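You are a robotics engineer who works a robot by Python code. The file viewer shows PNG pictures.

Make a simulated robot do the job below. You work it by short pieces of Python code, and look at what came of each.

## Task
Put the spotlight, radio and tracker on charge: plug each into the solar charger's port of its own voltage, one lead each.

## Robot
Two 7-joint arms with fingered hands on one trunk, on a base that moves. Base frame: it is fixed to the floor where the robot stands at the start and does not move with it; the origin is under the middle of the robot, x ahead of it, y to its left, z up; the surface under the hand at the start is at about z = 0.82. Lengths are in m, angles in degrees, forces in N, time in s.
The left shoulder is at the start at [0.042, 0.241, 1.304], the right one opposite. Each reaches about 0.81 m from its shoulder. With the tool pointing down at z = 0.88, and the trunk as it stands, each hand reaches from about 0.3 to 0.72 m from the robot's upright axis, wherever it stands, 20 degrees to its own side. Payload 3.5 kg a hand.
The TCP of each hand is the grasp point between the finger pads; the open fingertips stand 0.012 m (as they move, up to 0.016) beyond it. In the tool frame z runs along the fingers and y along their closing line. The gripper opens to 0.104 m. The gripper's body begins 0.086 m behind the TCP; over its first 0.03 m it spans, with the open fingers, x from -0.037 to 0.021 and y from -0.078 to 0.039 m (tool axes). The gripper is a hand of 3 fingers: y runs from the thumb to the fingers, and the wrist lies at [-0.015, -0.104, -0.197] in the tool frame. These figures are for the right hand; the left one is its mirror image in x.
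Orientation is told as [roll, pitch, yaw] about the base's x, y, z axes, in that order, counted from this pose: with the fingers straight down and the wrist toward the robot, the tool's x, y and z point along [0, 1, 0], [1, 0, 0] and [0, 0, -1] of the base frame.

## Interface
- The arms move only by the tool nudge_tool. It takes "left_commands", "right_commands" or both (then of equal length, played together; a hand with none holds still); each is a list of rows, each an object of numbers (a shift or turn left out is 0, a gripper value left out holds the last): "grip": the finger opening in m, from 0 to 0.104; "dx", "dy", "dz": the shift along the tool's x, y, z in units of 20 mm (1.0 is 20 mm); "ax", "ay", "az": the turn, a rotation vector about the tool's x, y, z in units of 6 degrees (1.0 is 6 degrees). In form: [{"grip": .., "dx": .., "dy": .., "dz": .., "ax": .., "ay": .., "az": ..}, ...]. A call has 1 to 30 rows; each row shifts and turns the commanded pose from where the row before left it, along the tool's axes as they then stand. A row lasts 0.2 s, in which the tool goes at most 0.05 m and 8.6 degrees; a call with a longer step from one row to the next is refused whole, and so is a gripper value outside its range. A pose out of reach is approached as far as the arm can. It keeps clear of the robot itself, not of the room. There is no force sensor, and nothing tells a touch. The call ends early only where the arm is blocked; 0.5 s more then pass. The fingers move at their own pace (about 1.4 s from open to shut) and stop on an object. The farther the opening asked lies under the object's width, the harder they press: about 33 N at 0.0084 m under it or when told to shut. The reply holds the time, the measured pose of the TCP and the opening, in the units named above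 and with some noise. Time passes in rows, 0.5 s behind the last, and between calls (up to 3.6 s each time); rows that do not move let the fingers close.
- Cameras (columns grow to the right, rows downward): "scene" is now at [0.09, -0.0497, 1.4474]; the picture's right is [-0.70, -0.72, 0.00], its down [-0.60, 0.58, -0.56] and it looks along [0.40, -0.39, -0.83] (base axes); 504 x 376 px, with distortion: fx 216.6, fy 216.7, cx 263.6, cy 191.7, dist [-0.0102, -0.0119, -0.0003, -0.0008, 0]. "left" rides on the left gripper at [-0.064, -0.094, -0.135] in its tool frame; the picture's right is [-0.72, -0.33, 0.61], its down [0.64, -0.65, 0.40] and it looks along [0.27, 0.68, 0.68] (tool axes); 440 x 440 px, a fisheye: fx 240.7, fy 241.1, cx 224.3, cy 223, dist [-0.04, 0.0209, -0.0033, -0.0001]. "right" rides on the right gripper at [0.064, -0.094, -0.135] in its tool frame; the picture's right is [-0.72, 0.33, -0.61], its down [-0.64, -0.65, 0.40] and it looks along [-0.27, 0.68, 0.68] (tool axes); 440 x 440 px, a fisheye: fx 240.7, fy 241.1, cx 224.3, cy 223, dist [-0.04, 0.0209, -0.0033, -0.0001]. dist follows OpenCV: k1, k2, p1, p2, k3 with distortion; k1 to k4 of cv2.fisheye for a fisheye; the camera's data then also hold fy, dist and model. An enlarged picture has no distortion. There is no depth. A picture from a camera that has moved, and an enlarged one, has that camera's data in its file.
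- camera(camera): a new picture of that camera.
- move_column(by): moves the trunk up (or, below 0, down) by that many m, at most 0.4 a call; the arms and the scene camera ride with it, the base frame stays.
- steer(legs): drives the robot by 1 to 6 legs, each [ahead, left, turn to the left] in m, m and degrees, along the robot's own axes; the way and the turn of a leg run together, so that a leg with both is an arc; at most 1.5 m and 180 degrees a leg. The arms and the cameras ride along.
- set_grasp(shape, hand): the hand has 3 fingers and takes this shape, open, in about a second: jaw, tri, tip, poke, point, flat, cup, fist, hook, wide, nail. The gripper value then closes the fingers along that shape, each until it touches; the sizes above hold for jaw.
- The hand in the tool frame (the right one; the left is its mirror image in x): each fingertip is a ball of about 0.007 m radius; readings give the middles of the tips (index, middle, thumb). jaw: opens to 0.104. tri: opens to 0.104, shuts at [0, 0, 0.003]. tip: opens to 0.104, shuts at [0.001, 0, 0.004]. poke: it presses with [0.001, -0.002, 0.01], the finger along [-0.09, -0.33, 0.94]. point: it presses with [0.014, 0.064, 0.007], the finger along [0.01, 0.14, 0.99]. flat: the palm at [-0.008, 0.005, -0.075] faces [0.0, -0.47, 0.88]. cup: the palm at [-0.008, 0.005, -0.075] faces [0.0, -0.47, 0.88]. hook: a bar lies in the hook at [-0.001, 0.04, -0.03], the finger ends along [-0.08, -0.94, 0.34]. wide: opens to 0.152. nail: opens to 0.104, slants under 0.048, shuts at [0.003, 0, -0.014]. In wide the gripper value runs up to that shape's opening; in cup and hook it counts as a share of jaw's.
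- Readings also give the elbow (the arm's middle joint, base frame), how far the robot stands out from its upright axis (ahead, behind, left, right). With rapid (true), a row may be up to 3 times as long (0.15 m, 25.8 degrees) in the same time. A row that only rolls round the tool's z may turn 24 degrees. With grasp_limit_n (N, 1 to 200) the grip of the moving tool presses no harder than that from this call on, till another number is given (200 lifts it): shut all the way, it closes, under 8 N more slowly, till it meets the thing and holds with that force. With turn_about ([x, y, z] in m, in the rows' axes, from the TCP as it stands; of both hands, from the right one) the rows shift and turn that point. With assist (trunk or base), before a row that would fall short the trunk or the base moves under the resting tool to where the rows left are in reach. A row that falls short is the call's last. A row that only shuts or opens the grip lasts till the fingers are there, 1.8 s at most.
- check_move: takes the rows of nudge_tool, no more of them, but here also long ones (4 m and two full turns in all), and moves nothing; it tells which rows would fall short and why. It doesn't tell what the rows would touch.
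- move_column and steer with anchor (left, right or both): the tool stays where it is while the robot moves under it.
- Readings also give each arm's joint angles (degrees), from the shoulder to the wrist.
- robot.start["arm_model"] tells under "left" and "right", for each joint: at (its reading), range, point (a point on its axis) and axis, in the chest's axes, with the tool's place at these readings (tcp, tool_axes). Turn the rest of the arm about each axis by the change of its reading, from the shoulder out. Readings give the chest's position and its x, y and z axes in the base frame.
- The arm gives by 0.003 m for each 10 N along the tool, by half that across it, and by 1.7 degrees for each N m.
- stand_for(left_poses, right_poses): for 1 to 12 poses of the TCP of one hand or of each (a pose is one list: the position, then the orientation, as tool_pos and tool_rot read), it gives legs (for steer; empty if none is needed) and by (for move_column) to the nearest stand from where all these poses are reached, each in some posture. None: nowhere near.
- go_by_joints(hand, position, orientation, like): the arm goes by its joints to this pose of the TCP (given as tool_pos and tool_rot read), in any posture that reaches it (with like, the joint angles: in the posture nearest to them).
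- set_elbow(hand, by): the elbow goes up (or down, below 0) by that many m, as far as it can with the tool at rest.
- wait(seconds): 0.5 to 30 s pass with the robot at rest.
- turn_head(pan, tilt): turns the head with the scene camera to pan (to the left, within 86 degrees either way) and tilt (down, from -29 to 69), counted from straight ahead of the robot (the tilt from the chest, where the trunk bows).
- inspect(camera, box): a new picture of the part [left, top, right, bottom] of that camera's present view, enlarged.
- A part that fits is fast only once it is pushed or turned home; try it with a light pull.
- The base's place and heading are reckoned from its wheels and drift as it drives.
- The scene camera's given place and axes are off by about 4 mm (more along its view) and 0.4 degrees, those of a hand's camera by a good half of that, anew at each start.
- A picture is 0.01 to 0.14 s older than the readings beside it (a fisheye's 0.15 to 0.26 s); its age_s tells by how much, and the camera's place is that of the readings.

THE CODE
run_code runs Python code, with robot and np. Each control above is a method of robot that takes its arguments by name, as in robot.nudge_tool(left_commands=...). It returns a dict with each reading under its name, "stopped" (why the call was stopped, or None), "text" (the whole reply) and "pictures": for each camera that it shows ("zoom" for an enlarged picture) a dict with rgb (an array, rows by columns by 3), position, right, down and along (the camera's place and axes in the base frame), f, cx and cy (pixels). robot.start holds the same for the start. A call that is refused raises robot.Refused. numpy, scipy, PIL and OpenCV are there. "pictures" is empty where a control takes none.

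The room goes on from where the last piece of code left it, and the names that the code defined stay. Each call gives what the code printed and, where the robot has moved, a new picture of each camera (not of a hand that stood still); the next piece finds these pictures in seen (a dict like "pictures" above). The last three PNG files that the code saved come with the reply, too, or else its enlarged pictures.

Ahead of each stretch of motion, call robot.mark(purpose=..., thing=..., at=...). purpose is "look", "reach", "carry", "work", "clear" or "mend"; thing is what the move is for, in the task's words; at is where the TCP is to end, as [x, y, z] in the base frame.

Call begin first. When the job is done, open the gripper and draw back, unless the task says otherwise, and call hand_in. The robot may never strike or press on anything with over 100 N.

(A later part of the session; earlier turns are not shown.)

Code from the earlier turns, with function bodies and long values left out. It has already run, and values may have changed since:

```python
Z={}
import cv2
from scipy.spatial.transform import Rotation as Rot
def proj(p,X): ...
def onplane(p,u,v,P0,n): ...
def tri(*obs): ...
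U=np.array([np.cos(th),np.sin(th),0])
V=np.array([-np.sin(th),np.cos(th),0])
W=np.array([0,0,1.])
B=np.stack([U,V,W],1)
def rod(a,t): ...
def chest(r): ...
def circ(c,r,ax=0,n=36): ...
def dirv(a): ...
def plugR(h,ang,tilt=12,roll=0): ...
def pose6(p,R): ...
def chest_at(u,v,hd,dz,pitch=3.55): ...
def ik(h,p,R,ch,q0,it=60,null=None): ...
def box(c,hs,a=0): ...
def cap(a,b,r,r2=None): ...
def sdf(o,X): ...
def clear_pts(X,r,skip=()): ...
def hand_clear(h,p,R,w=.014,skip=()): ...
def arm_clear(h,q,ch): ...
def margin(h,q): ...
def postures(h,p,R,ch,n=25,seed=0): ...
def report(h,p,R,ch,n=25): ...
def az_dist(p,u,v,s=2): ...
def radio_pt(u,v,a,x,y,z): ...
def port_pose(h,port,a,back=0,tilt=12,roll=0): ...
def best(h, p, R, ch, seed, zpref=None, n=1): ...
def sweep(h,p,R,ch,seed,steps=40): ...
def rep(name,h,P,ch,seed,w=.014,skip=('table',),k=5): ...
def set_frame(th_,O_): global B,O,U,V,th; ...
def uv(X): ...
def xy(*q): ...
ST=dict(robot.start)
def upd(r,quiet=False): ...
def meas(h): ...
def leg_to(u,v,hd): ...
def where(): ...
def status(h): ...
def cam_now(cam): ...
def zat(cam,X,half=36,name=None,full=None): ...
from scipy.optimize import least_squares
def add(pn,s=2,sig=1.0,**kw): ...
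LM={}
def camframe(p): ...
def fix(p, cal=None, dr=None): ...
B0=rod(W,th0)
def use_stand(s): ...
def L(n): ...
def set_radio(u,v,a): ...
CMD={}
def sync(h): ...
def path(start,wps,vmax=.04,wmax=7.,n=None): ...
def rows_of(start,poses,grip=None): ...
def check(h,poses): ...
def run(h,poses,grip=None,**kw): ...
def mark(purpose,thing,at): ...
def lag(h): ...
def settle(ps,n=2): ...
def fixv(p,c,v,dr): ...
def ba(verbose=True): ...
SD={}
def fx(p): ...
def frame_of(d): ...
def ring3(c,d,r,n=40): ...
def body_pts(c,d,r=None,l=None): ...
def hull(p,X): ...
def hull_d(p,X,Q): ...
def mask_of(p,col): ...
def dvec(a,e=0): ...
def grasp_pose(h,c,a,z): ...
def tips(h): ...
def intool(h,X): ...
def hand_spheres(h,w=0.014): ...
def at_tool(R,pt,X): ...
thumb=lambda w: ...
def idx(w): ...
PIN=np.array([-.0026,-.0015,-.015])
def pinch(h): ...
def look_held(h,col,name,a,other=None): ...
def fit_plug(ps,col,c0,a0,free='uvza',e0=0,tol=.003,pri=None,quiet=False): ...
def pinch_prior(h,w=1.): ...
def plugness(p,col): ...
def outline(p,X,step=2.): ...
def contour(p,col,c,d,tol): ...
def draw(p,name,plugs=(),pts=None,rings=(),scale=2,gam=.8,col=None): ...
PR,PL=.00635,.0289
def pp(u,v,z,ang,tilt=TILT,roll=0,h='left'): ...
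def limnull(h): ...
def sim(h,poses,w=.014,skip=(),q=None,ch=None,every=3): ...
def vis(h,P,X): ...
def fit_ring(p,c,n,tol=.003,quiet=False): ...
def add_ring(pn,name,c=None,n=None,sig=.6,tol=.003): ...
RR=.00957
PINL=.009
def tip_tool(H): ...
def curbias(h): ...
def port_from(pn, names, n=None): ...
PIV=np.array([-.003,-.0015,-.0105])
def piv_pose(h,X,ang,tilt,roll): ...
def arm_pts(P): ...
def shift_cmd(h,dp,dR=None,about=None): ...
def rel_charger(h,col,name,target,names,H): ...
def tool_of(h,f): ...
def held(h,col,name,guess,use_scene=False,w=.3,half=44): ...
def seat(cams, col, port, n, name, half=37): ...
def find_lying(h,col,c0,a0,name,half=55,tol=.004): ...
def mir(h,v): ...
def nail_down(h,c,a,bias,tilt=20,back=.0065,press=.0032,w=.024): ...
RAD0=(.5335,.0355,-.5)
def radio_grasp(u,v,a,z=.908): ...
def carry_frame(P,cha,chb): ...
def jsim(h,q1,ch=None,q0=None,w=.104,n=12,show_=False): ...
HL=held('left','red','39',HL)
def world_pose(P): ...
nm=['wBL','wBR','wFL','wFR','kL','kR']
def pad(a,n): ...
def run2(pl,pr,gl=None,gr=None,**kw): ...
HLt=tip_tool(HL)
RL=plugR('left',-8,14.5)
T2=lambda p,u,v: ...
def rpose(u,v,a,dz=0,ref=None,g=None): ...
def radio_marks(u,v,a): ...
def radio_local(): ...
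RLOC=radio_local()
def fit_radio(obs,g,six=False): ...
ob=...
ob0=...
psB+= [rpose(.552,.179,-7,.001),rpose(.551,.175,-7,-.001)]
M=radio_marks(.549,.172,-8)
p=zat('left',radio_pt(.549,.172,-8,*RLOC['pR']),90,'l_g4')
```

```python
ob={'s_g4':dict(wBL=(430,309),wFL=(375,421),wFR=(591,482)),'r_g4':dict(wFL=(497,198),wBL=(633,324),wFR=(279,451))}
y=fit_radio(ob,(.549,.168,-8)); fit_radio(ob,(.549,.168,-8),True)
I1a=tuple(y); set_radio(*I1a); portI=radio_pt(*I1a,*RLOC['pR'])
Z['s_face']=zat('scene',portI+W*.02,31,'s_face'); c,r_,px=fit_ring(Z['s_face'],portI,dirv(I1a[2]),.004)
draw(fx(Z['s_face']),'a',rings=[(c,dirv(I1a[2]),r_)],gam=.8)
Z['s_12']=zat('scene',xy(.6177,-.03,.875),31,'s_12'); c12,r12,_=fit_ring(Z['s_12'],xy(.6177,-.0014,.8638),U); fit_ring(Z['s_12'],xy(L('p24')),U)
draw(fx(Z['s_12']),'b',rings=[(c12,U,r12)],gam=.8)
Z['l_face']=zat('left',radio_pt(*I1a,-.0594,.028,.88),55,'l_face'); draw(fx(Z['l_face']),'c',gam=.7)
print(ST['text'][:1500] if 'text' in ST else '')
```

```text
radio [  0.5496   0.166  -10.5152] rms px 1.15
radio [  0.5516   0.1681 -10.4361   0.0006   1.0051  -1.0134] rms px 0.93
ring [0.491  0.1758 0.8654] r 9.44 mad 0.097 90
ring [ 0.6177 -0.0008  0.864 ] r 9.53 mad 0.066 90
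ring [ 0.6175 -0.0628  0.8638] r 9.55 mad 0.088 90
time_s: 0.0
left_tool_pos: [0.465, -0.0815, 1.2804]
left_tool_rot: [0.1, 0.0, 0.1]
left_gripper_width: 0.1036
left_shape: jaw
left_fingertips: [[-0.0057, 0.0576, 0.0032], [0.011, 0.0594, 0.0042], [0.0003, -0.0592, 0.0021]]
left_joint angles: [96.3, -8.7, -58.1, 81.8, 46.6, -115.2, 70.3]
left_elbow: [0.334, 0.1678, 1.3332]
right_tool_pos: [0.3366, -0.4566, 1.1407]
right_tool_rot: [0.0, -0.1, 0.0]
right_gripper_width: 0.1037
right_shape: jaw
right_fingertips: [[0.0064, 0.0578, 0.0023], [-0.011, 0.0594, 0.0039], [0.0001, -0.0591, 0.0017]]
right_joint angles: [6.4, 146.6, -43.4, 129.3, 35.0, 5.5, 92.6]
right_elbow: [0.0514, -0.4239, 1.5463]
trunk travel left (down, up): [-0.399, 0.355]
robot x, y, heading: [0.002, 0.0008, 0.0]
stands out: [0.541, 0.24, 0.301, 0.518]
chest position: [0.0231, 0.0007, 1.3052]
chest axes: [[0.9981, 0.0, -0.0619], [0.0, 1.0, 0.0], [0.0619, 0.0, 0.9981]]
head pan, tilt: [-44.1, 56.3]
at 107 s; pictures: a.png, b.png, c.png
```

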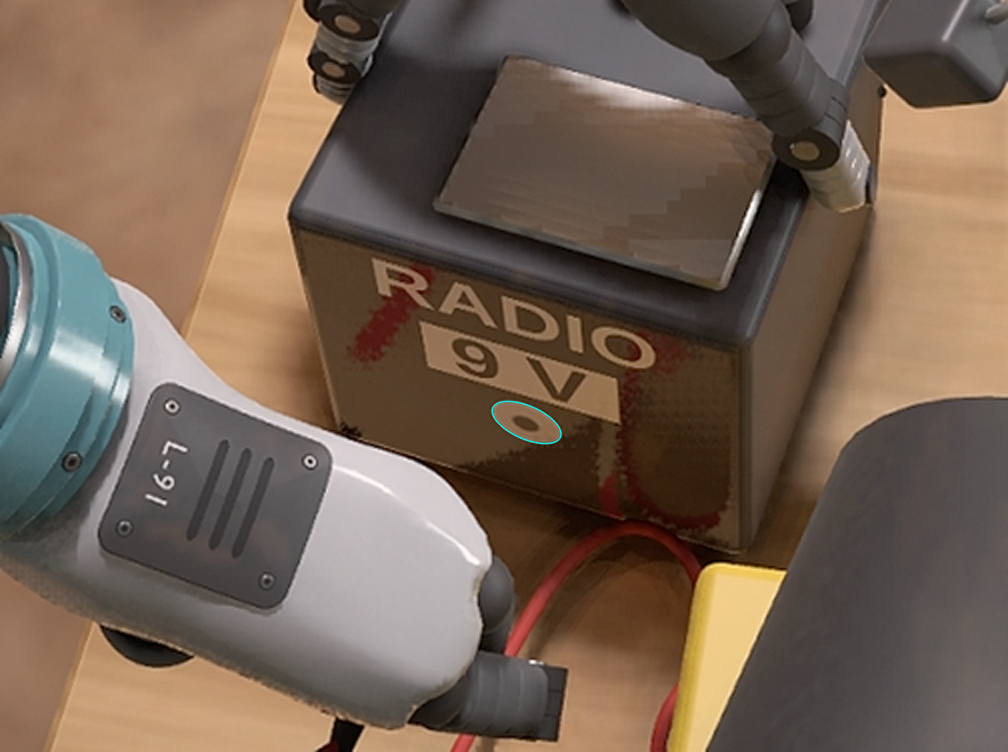

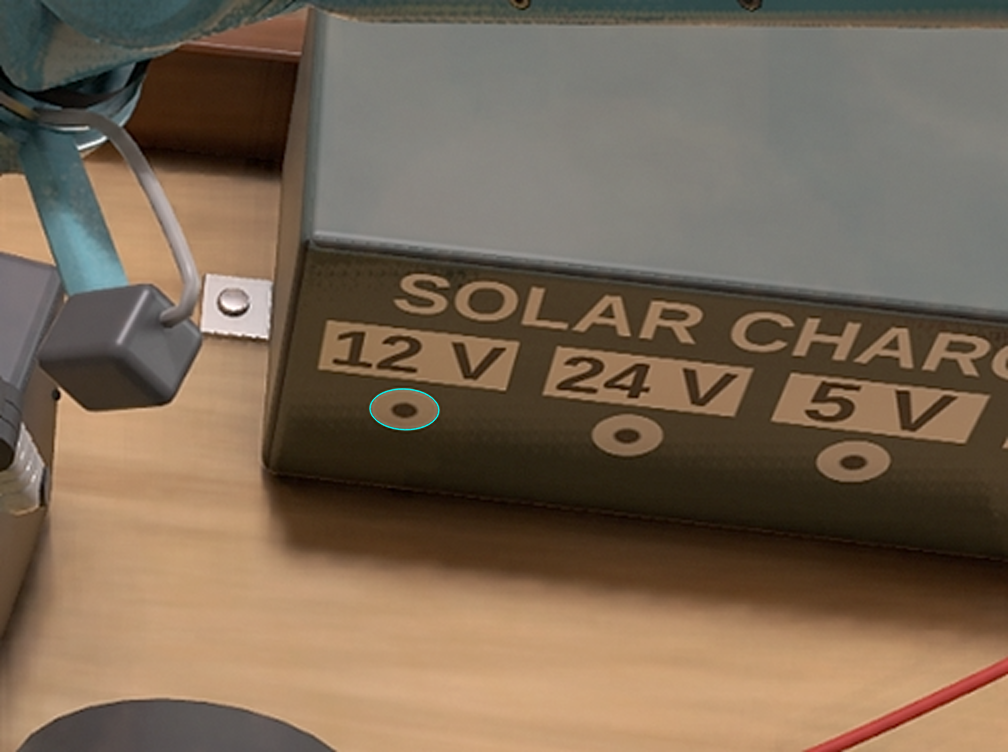

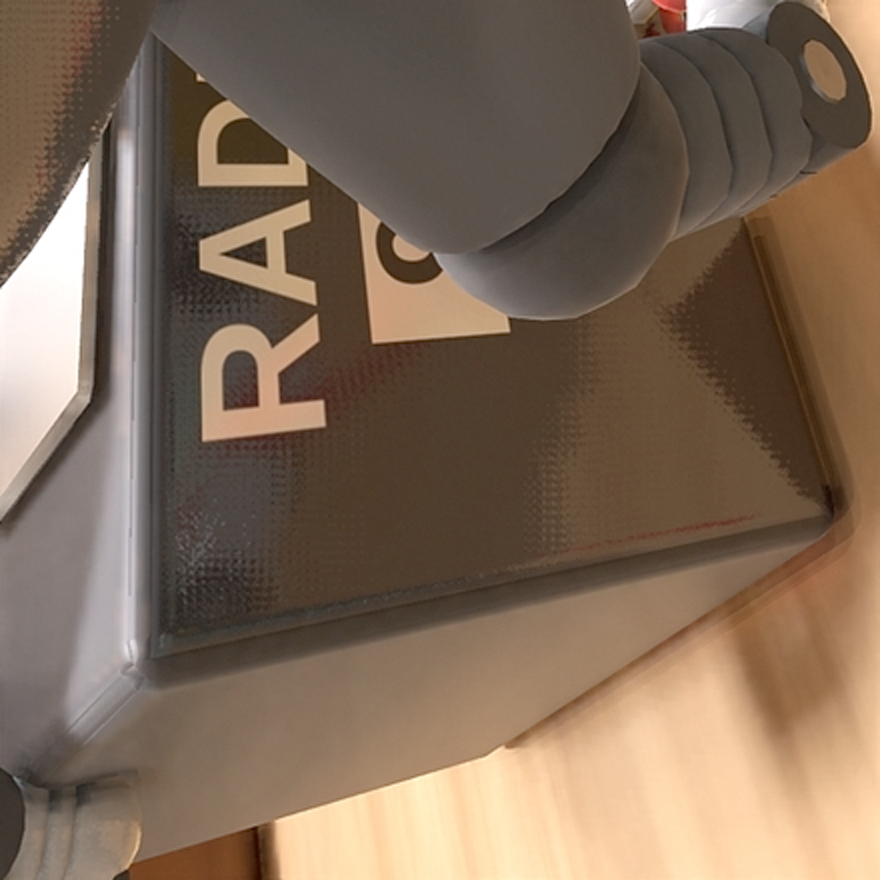

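```python
LM['p12']=LM['p24']+B0@np.array([.0002,.0619,.0001]); SD['p12']=SD['p24']
def subpix(p,px,win=3):
    g=p['rgb'].astype(np.float32).mean(2); P=np.array([[(np.array(q)+.5)/2-.5] for q in px],np.float32)
    cv2.cornerSubPix(g,P,(win,win),(-1,-1),(cv2.TERM_CRITERIA_EPS+cv2.TERM_CRITERIA_MAX_ITER,40,.01)); return P[:,0].astype(float)
ks=['RT','RB','DT','DB','lTL','lBL','lTR','lBR']
ps_=subpix(Z['s_face'],[(371,259),(379,294),(504,297),(507,333),(419,322),(426,364),(617,378),(619,424)],2)
pl_=subpix(Z['l_face'],[(202,441),(326,428),(198,186),(308,184),(372,344),(509,332)],3)
print(((ps_+.5)*2-.5).round(1).tolist(),((pl_+.5)*2-.5).round(1).tolist())
qs_,ql_=fx(Z['s_face']),fx(Z['l_face']); XX=[]
for k,a,b in zip(ks,ps_,pl_):
    X,d=tri((qs_,*a),(ql_,*b)); XX.append(X); print(k,uv(X).round(4),d.round(4))
XX=np.array(XX); aI=I1a[2]; n=dirv(aI); 
print('depth along n',((XX-portI)@n*1000).round(2))
P0=XX.mean(0); Xs={k:onplane(qs_,*a,P0,n) for k,a in zip(ks,ps_)}; cP,r_,px=fit_ring(Z['s_face'],onplane(qs_,*proj(qs_,c),P0,n),n)
FACE={k:np.array([(X-cP)@dirv(aI+90),(X-cP)@W]) for k,X in Xs.items()}; print({k:(v*1000).round(2) for k,v in FACE.items()})
```

```text
[[371.7, 257.7], [378.5, 292.4], [501.4, 295.5], [505.7, 330.0], [418.9, 321.0], [427.7, 365.6], [615.8, 378.2], [619.6, 422.8]] [[202.0, 440.9], [325.2, 425.7], [198.3, 185.4], [307.0, 184.9], [372.2, 343.0], [509.6, 331.5]]
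RT [0.4988 0.2118 0.9225] [0.0001 0.0001]
RB [0.4989 0.2118 0.9065] [0. 0.]
DT [0.4926 0.1785 0.9225] [0.0001 0.0001]
DB [0.4927 0.1786 0.9065] [0. 0.]
lTL [0.4969 0.2019 0.8987] [0.0001 0.0001]
lBL [0.4973 0.2018 0.8764] [0.0001 0.0001]
depth along n [1.05 1.2  1.06 1.14 0.99 1.4 ]
ring [0.4923 0.1762 0.8631] r 9.48 mad 0.095 90
{'RT': array([36.26, 59.06]), 'RB': array([36.25, 43.44]), 'DT': array([ 2.41, 59.12]), 'DB': array([ 2.46, 43.36]), 'lTL': array([26.27, 35.23]), 'lBL': array([26.01, 13.84]), 'lTR': array([-25.9 ,  35.76]), 'lBR': array([-26.09,  14.  ])}
at 107 s; pictures: none, as the robot has not moved
```

```python
print(PIN,PIV,PINL,PL,PR)
FACE.update(lTL=np.array([.0261,.0354]),lBL=np.array([.0261,.0135]),lTR=np.array([-.0261,.0354]),lBR=np.array([-.0261,.0135]))
for k,X in zip(ks[:4],XX): FACE[k]=np.array([(X-cP)@dirv(aI+90),(X-cP)@W])
portI=cP
HL=held('left','red','R1',HL)
p,R=meas('left'); c=p+R@HL[0]; d=R@HL[1]
Z['r_plug']=zat('right',c+d*.008,37,'r_plug'); draw(fx(Z['r_plug']),'b',[(c,d)],gam=.7)
a_=np.degrees(np.arctan2(d@V,d@U)); e_=np.degrees(np.arcsin(d[2]))
c2,a2,e2=fit_plug([fx(Z['lR1p']),fx(Z['r_plug'])],'red',c,a_,'uvzae',e0=e_,tol=.002)
draw(fx(Z['r_plug']),'c',[(c2,dvec(a2,e2))],gam=.7,col='red'); print(intool('left',c2),dvec(a2,e2)@R, tip_tool(HL), tip_tool((intool('left',c2),dvec(a2,e2)@R)))
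```

```text
[-0.0026 -0.0015 -0.015 ] [-0.003  -0.0015 -0.0105] 0.009 0.0289 0.00635
held: inliers 141 uvz [0.4153 0.1972 0.8834] head -7.6 pitch 4.4 in tool [ 0.001  -0.0017 -0.0121] [ 0.9846 -0.0063  0.1741]
plug {'u': 0.4155, 'v': 0.1969, 'z': 0.8831, 'a': -7.6641, 'e': 4.5222, 'r': 0.0063, 'l': 0.0289} n [163, 170] mad mm 0.04
[ 0.0012 -0.0014 -0.0118] [ 0.9849 -0.0046  0.1729] [ 0.0241 -0.0019 -0.008 ] [ 0.0243 -0.0015 -0.0077]
at 107 s; pictures: a.png, b.png, c.png
```

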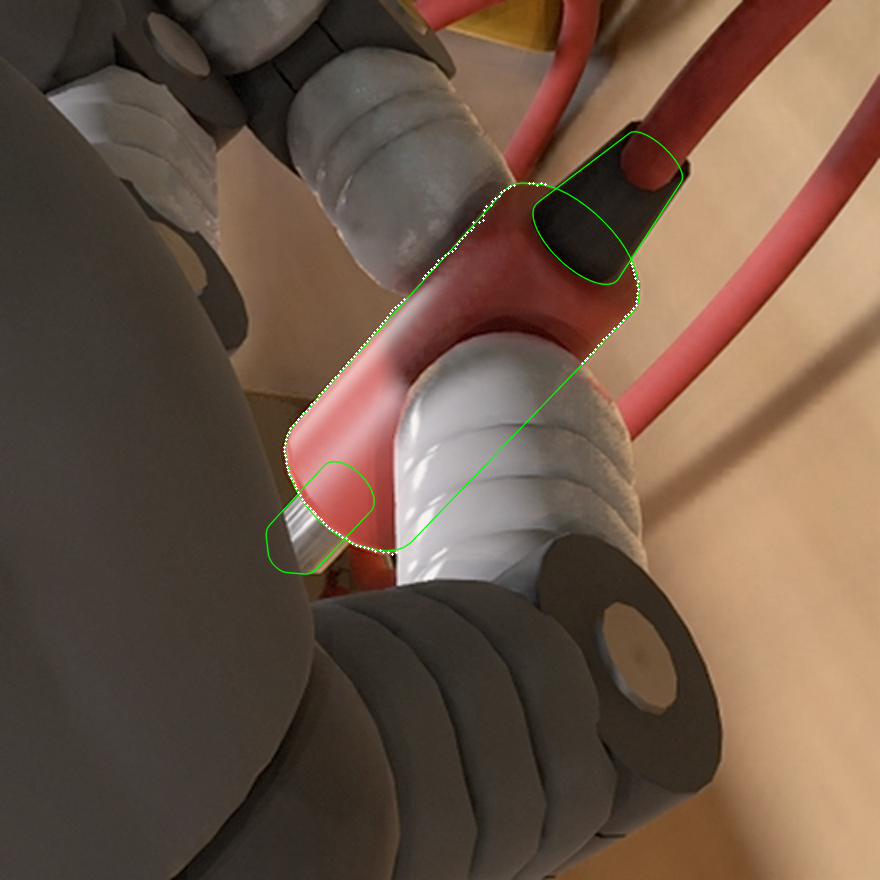

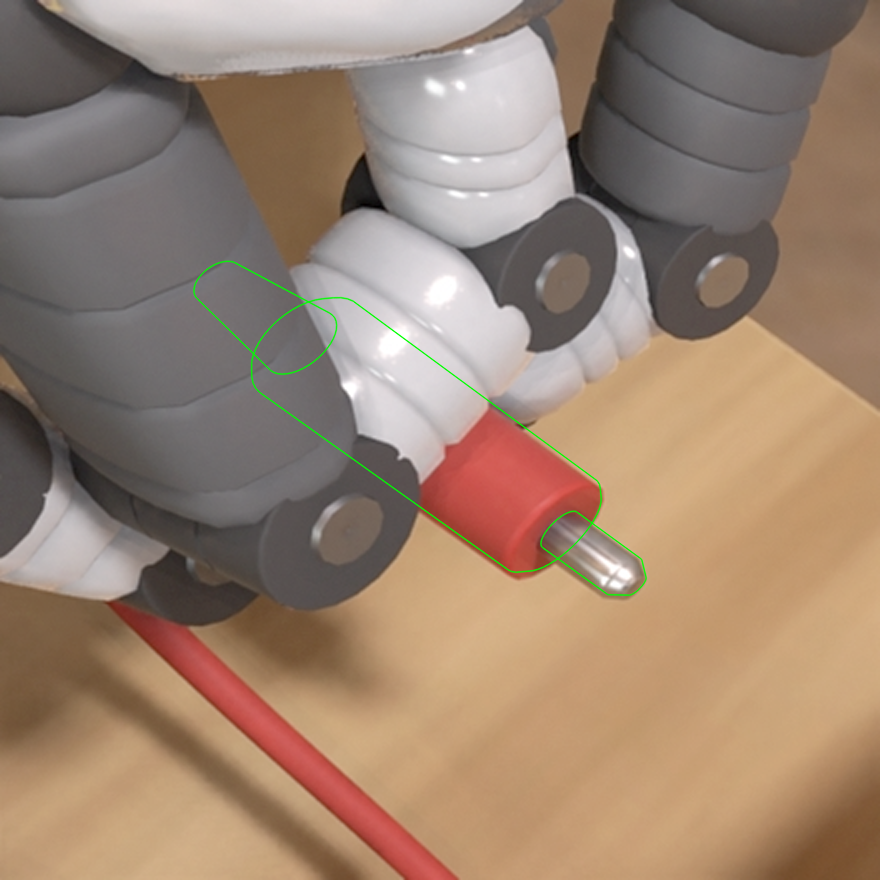

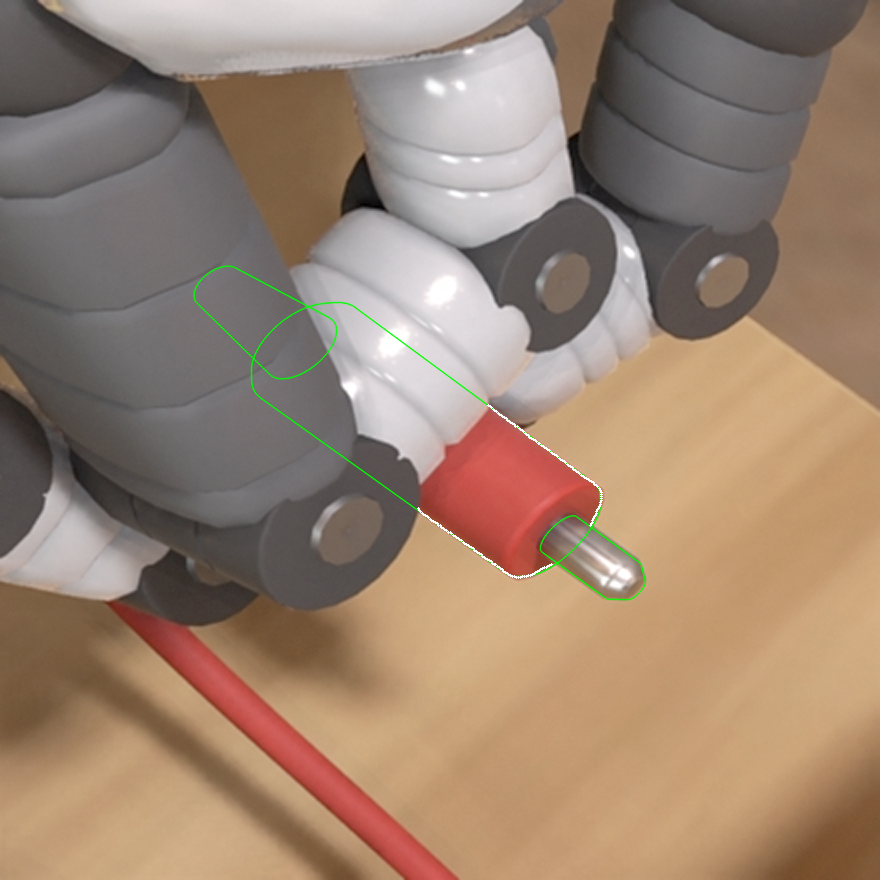

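```python
HL=(intool('left',c2),dvec(a2,e2)@R); p,R=meas('left')
for nme,px in (('midPIP',(347,530)),('midDIP',(563,282)),('thIP',(722,280))):
    for x in (.016,.019,.022) if nme!='thIP' else (.005,.008):
        X=onplane(*T2('r_plug',*px),p+R[:,0]*x,R[:,0]); t=intool('left',X); print(nme,t.round(4),'fwd of shoulder mm',round(((t-HL[0])@HL[1]-PL/2)*1000,1),'scene px',((proj(fx(Z['s_face']),X)+.5)*2).round(0))
Z['s_hand']=zat('scene',pinch('left')+W*.02,16,'s_hand')
pts=[onplane(*T2('r_plug',347,530),p+R[:,0]*x,R[:,0]) for x in (.016,.019,.022)]
draw(fx(Z['s_hand']),'a',[(c2,dvec(a2,e2))],pts=np.array(pts),gam=.7)
```

```text
midPIP [ 0.016   0.0208 -0.0272] fwd of shoulder mm -2.6 scene px [469. 607.]
midPIP [ 0.019   0.0231 -0.0313] fwd of shoulder mm -0.4 scene px [480. 592.]
midPIP [ 0.022   0.0254 -0.0355] fwd of shoulder mm 1.9 scene px [491. 578.]
midDIP [ 0.016  -0.0044 -0.0413] fwd of shoulder mm -4.9 scene px [353. 565.]
midDIP [ 0.019  -0.0013 -0.045 ] fwd of shoulder mm -2.6 scene px [367. 552.]
midDIP [ 0.022   0.0017 -0.0487] fwd of shoulder mm -0.3 scene px [381. 539.]
thIP [ 0.005  -0.0378 -0.0164] fwd of shoulder mm -11.3 scene px [227. 599.]
thIP [ 0.008  -0.0341 -0.0204] fwd of shoulder mm -9.1 scene px [241. 587.]
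at 107 s; pictures: a.png
```

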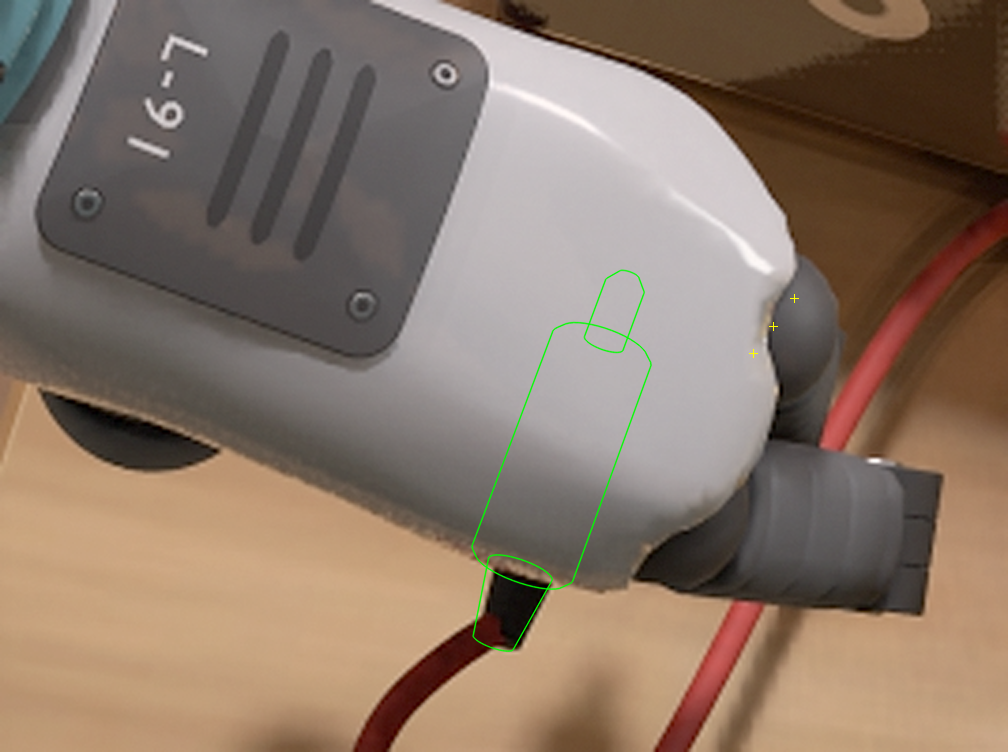

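```python
def aligned_R(h,H,ang,pitch=0,roll=0):
    # tool orientation that points the held plug along the heading ang
    Rm=plugR(h,ang,10,roll); n=dvec(ang,pitch)
    for i in range(3):
        d=Rm@H[1]; ax=np.cross(d,n); s=np.linalg.norm(ax)
        if s>1e-9: Rm=rod(ax/s,np.arcsin(s))@Rm
    return Rm
aI=-10.55; nI=dirv(aI); I1a=(0.5507,0.1655,aI); set_radio(*I1a)
Ra=aligned_R('left',HL,aI,1.0); bias=curbias('left'); print('bias',(bias@B*1000).round(1))
Pp=at_tool(Ra,tip_tool(HL),portI-nI*.003-bias); Pq=at_tool(Ra,tip_tool(HL),portI-nI*.020+dirv(aI+90)*.004+W*.005-bias)
ps=path(CMD['left'],[Pq,Pp],vmax=.012); sim('left',ps,.007,every=1)
mark('carry','red lead plug to the radio',Pp[0])
r=run('left',settle(ps,2))
```

```text
bias [-1.3 -0.9  1.2]
0 [0.421 0.196 0.869] [ 31.  38. -54. 102.  70. -58. -67.] e 0.0 elb [0.19 0.48 1.09] (0.0212, 'spot', 2) (0.1388, 'radio', 0)
1 [0.43  0.194 0.864] [ 33.  36. -55.  98.  72. -59. -69.] e 0.0 elb [0.2  0.47 1.09] (0.0196, 'spot', 2) (0.1279, 'radio', 0)
2 [0.439 0.192 0.86 ] [ 34.  34. -55.  94.  73. -60. -71.] e 0.0 elb [0.21 0.47 1.09] (0.0175, 'spot', 2) (0.1175, 'radio', 0)
3 [0.448 0.189 0.856] [ 36.  32. -56.  91.  75. -62. -73.] e 0.0 elb [0.22 0.46 1.09] (0.0149, 'spot', 2) (0.1078, 'radio', 0)
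4 [0.457 0.186 0.853] [ 37.  30. -56.  87.  76. -62. -75.] e 0.0 elb [0.23 0.45 1.09] (0.0134, 'spot', 2) (0.0996, 'radio', 0)
5 [0.465 0.182 0.851] [ 38.  28. -56.  84.  76. -62. -76.] e 0.0 elb [0.23 0.44 1.09] (0.0111, 'radio', 6) (0.0929, 'radio', 0)
6 [0.468 0.18  0.85 ] [ 39.  28. -56.  83.  76. -62. -77.] e 0.0 elb [0.23 0.44 1.09] (0.008, 'radio', 6) (0.0908, 'radio', 0)
rows 7 worst hand (0.008, 'radio', 6, 6) arm (0.0908, 'radio', 0, 6) err 0.0 margin 42
left uvz [0.4667 0.1802 0.8505] rot [11.1, 0.1, -121.2] w 0.0073 q [ 38.5  27.7 -55.8  83.7  75.6 -62.5 -76.2] elb [0.233  0.4406 1.0872] (0.0917, 'radio', 0)
  lag uvz mm [-1.6 -0.1  0.7] deg [ 0.06 -0.16  0.05]
at 110 s; pictures: scene, left
```

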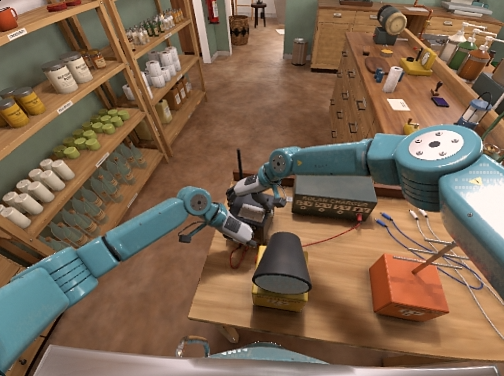

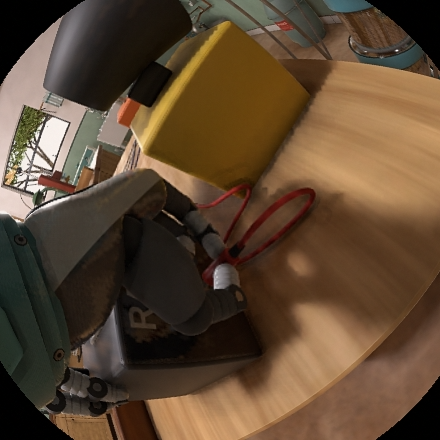

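```python
HL=held('left','red','R2',HL); p,R=meas('left'); tip=p+R@tip_tool(HL)
def nrel(X,port,a): return np.array([(X-port)@dirv(a),(X-port)@dirv(a+90),(X-port)@W])*1000
print('tip rel (n,l,z) mm',nrel(tip,portI,aI).round(2))
fp=lambda k,port=None:(portI if port is None else port)+dirv(aI+90)*FACE[k][0]+W*FACE[k][1]
draw(fx(Z['lR2p']),'a',[(p+R@HL[0],R@HL[1])],rings=[(portI,nI,RR),(portI,nI,.003)],gam=.5)
Z['l_face2']=zat('left',fp('RB'),55,'l_face2'); draw(fx(Z['l_face2']),'b',pts=np.array([fp(k) for k in FACE]),gam=.5)
Z['r_plug2']=zat('right',tip,45,'r_plug2'); draw(fx(Z['r_plug2']),'c',[(p+R@HL[0],R@HL[1])],rings=[(portI,nI,RR)],gam=.6)
```

```text
held: inliers 120 uvz [0.4674 0.1809 0.8617] head -10.0 pitch 0.9 in tool [ 0.0012 -0.0014 -0.0117] [ 0.9842 -0.0122  0.1763]
tip rel (n,l,z) mm [-1.89  0.33 -1.07]
at 110 s; pictures: a.png, b.png, c.png
```

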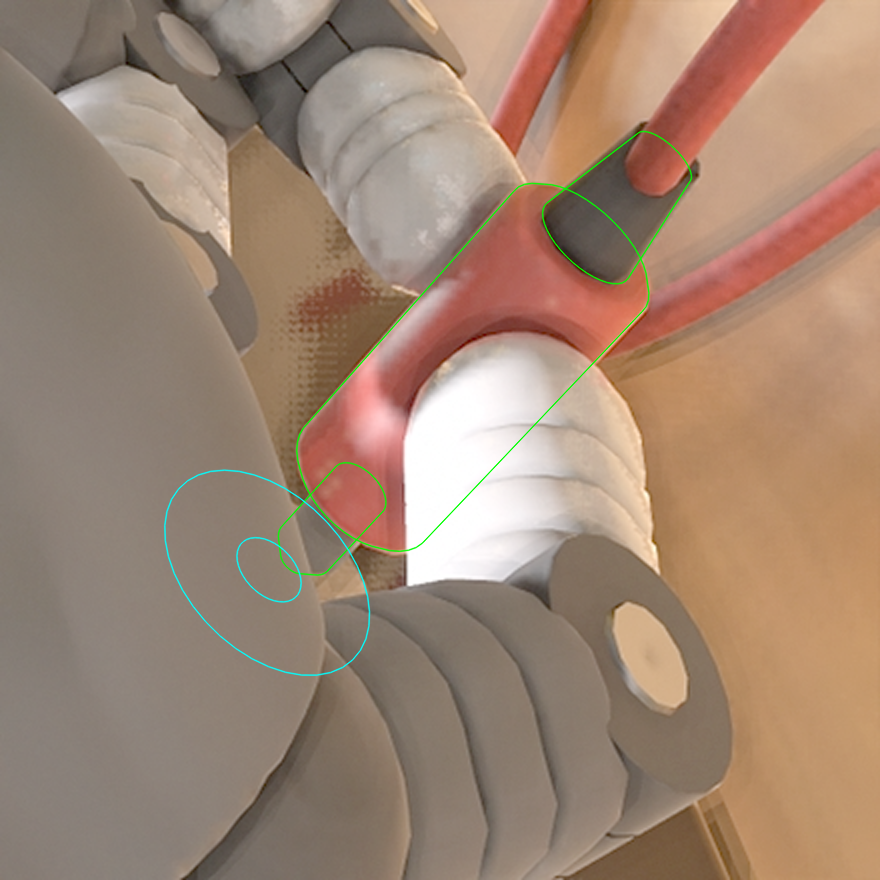

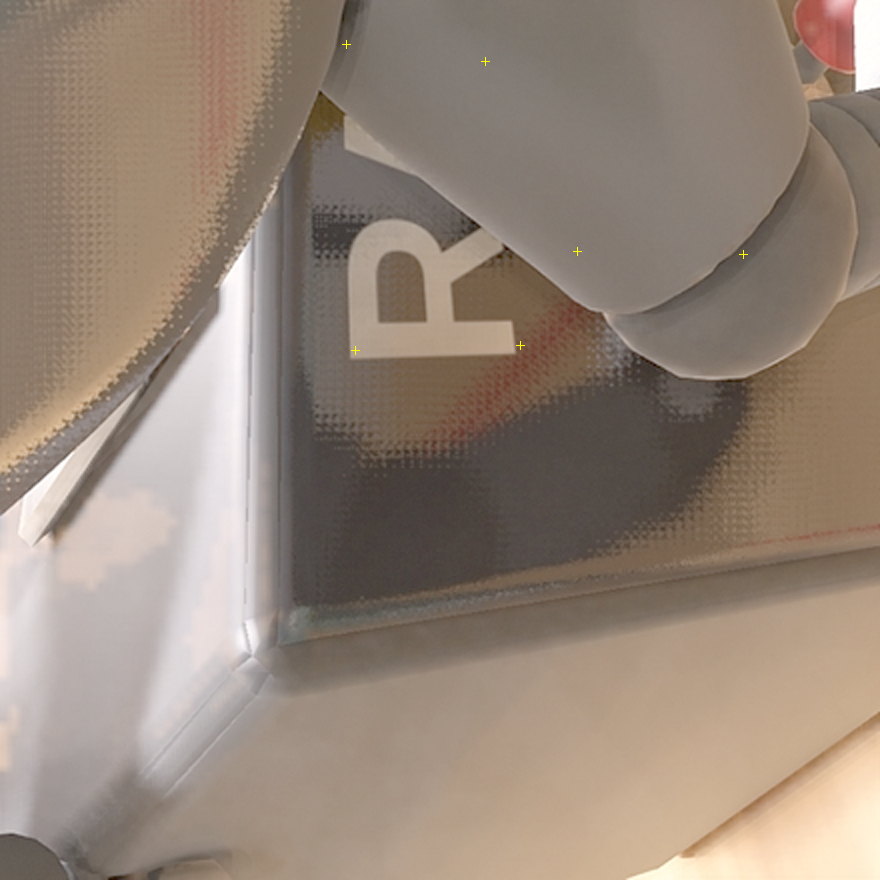

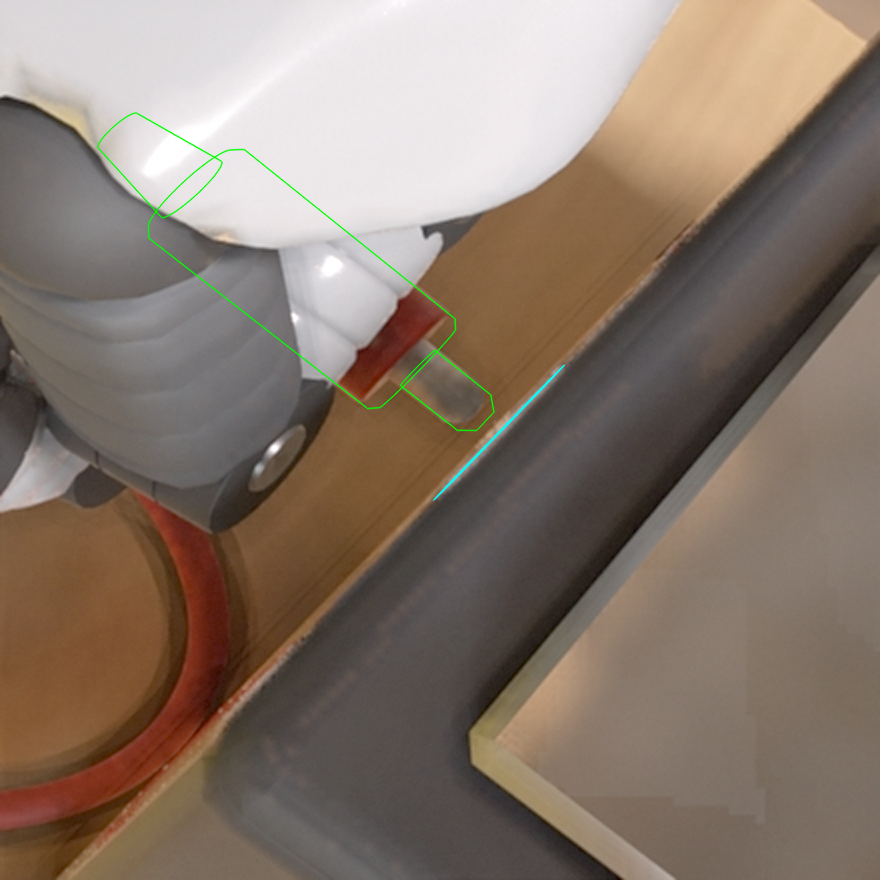

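```python
def true_offset(h,H,col,lpic,pxs,rpic,port,a,face=None):
    face=face or FACE; p,R=meas(h); c=p+R@H[0]; d=R@H[1]
    ql=fx(Z[lpic]); P=subpix(Z[lpic],list(pxs.values()),3) if pxs else []
    X=[port+dirv(a+90)*face[k][0]+W*face[k][1] for k in pxs]; dl=np.zeros(3)
    for t in (.002,.001,.0006):
        if rpic: qr=fx(Z[rpic]); Q,s=contour(qr,col,c+dl,d,t)
        def res(y):
            dd=B@y/1000; r=[(proj(ql,x-dd)-q)/ql['f']*np.linalg.norm(x-ql['position'])*1000/.15 for x,q in zip(X,P)]
            if rpic: e=(hull_d(qr,body_pts(c+dd,d),Q)+.25)/s*1000; r.append(np.sign(e)*.2*np.sqrt(np.log1p((e/.2)**2))/.3/np.sqrt(len(e)/3))
            return np.concatenate(r+[y/1.2])
        s_=least_squares(res,dl@B*1000,diff_step=None,jac=lambda y:np.stack([(res(y+.02*e)-res(y-.02*e))/.04 for e in np.eye(3)],1)); dl=B@s_.x/1000
    e=nrel(p+R@tip_tool(H)+dl,port,a); print('offset uvz mm',(dl@B*1000).round(2),'cost',round(s_.cost,2),'tip rel (n,l,z)',e.round(2))
    if rpic: draw(qr,'c',[(c+dl,d)],rings=[(port,dirv(a),RR)],gam=.6,col=col)
    draw(ql,'b',pts=np.array(X)-dl if len(X) else None,gam=.5)
    return dl,e
dl,e=true_offset('left',HL,'red','l_face2',dict(RT=(350,358),RB=(516,354)),'r_plug2',portI,aI)
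draw(fx(Z['lR2p']),'a',[(p+R@HL[0],R@HL[1])],rings=[(portI-dl,nI,RR),(portI-dl,nI,.003)],gam=.5)
```

```text
offset uvz mm [-1.19  0.13  0.01] cost 0.93 tip rel (n,l,z) [-3.08  0.24 -1.06]
at 110 s; pictures: c.png, b.png, a.png
```

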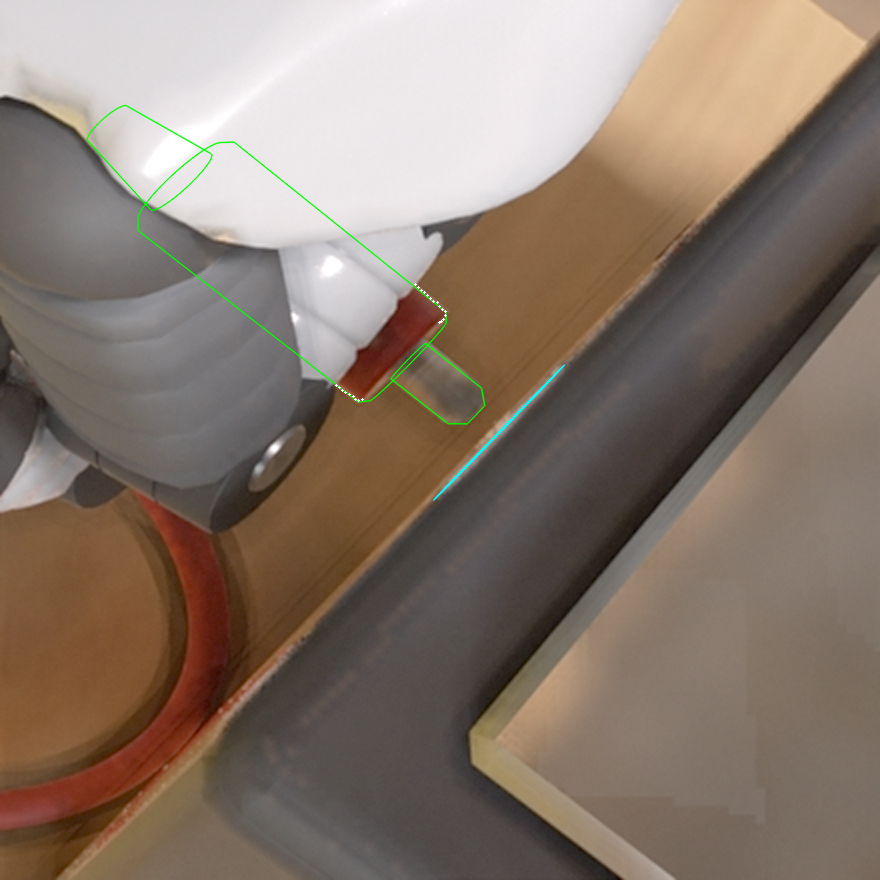

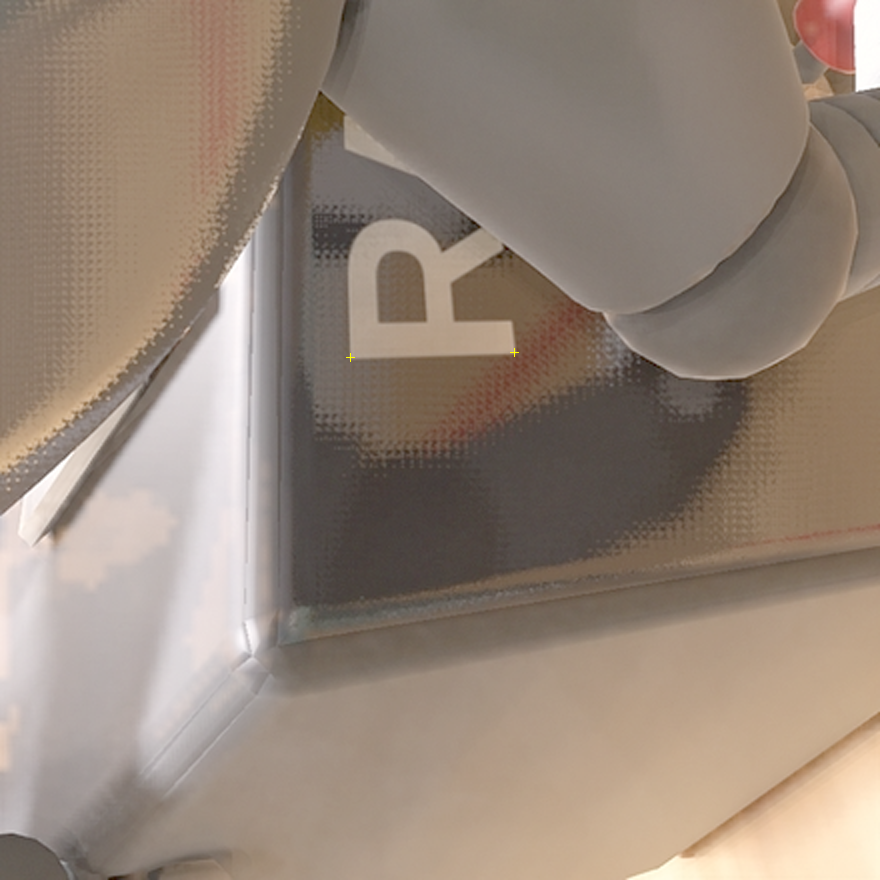

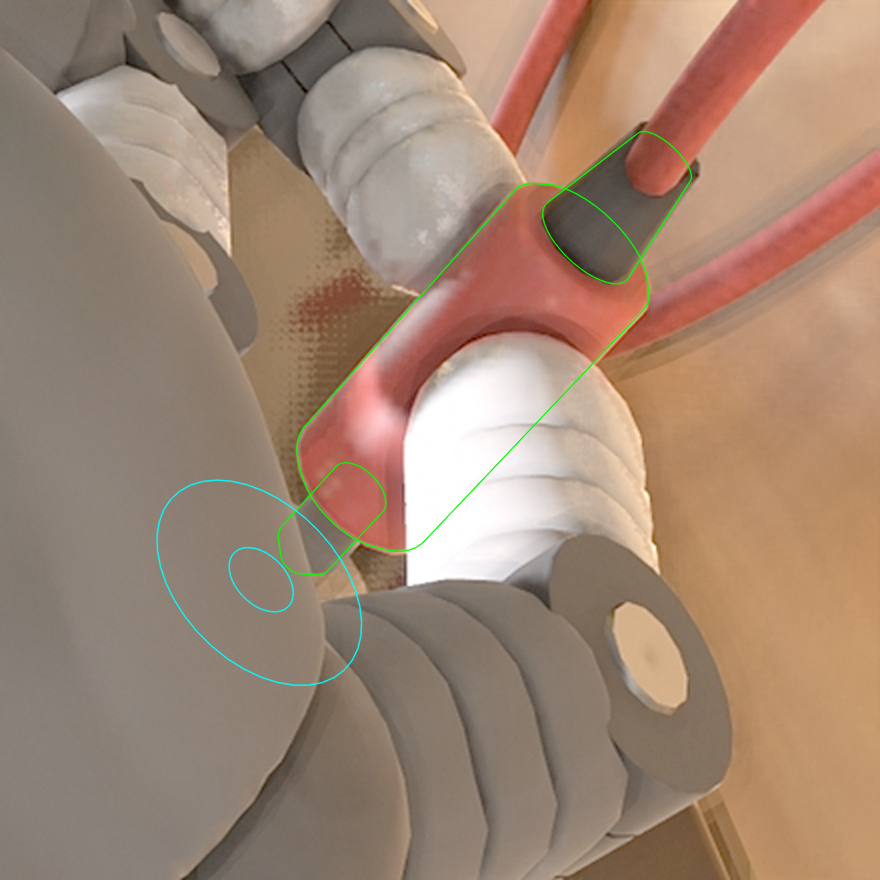

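```python
lI=dirv(aI+90); C0=shift_cmd('left',W*.0008-lI*.0002+nI*.001)
ps=[C0]+[(C0[0]+nI*d,C0[1]) for d in (.002,.004,.006,.008)]
mark('work','red lead plug into the radio',ps[-1][0])
r=run('left',settle(ps,2))
def look_in(tag,pxs=None):
    global HL
    HL=held('left','red',tag,HL); p,R=meas('left'); tip=p+R@tip_tool(HL); print('tip rel',nrel(tip,portI,aI).round(2), 'fingertips',np.round(ST['left_fingertips'],4).tolist())
    draw(fx(Z['l'+tag+'p']),'a',[(p+R@HL[0],R@HL[1])],rings=[(portI,nI,RR)],gam=.5)
    Z['lf'+tag]=zat('left',fp('RB'),55,'lf'+tag); draw(fx(Z['lf'+tag]),'b',pts=np.array([fp(k) for k in FACE]),gam=.5)
    Z['rp'+tag]=zat('right',portI-nI*.005,40,'rp'+tag); draw(fx(Z['rp'+tag]),'c',[(p+R@HL[0],R@HL[1])],rings=[(portI,nI,RR)],gam=.6)
look_in('R3')
```

```text
left uvz [0.4755 0.1793 0.8502] rot [11.0, 0.1, -121.2] w 0.0069 q [ 39.5  26.6 -55.7  81.5  76.  -63.  -77. ] elb [0.2391 0.4377 1.0881] (0.0895, 'radio', 0)
  lag uvz mm [-1.7  0.8 -0.4] deg [ 0.08 -0.06  0.05]
held: inliers 115 uvz [0.4725 0.1805 0.8629] head -10.1 pitch 2.1 in tool [-0.0009 -0.0022 -0.0124] [ 0.9878 -0.0109  0.1549]
tip rel [3.18 0.83 0.65] fingertips [[-0.0061, 0.0087, -0.014], [0.0089, -0.002, -0.0581], [-0.0026, -0.0121, -0.015]]
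at 111 s; pictures: scene, left, a.png, b.png, c.png
```

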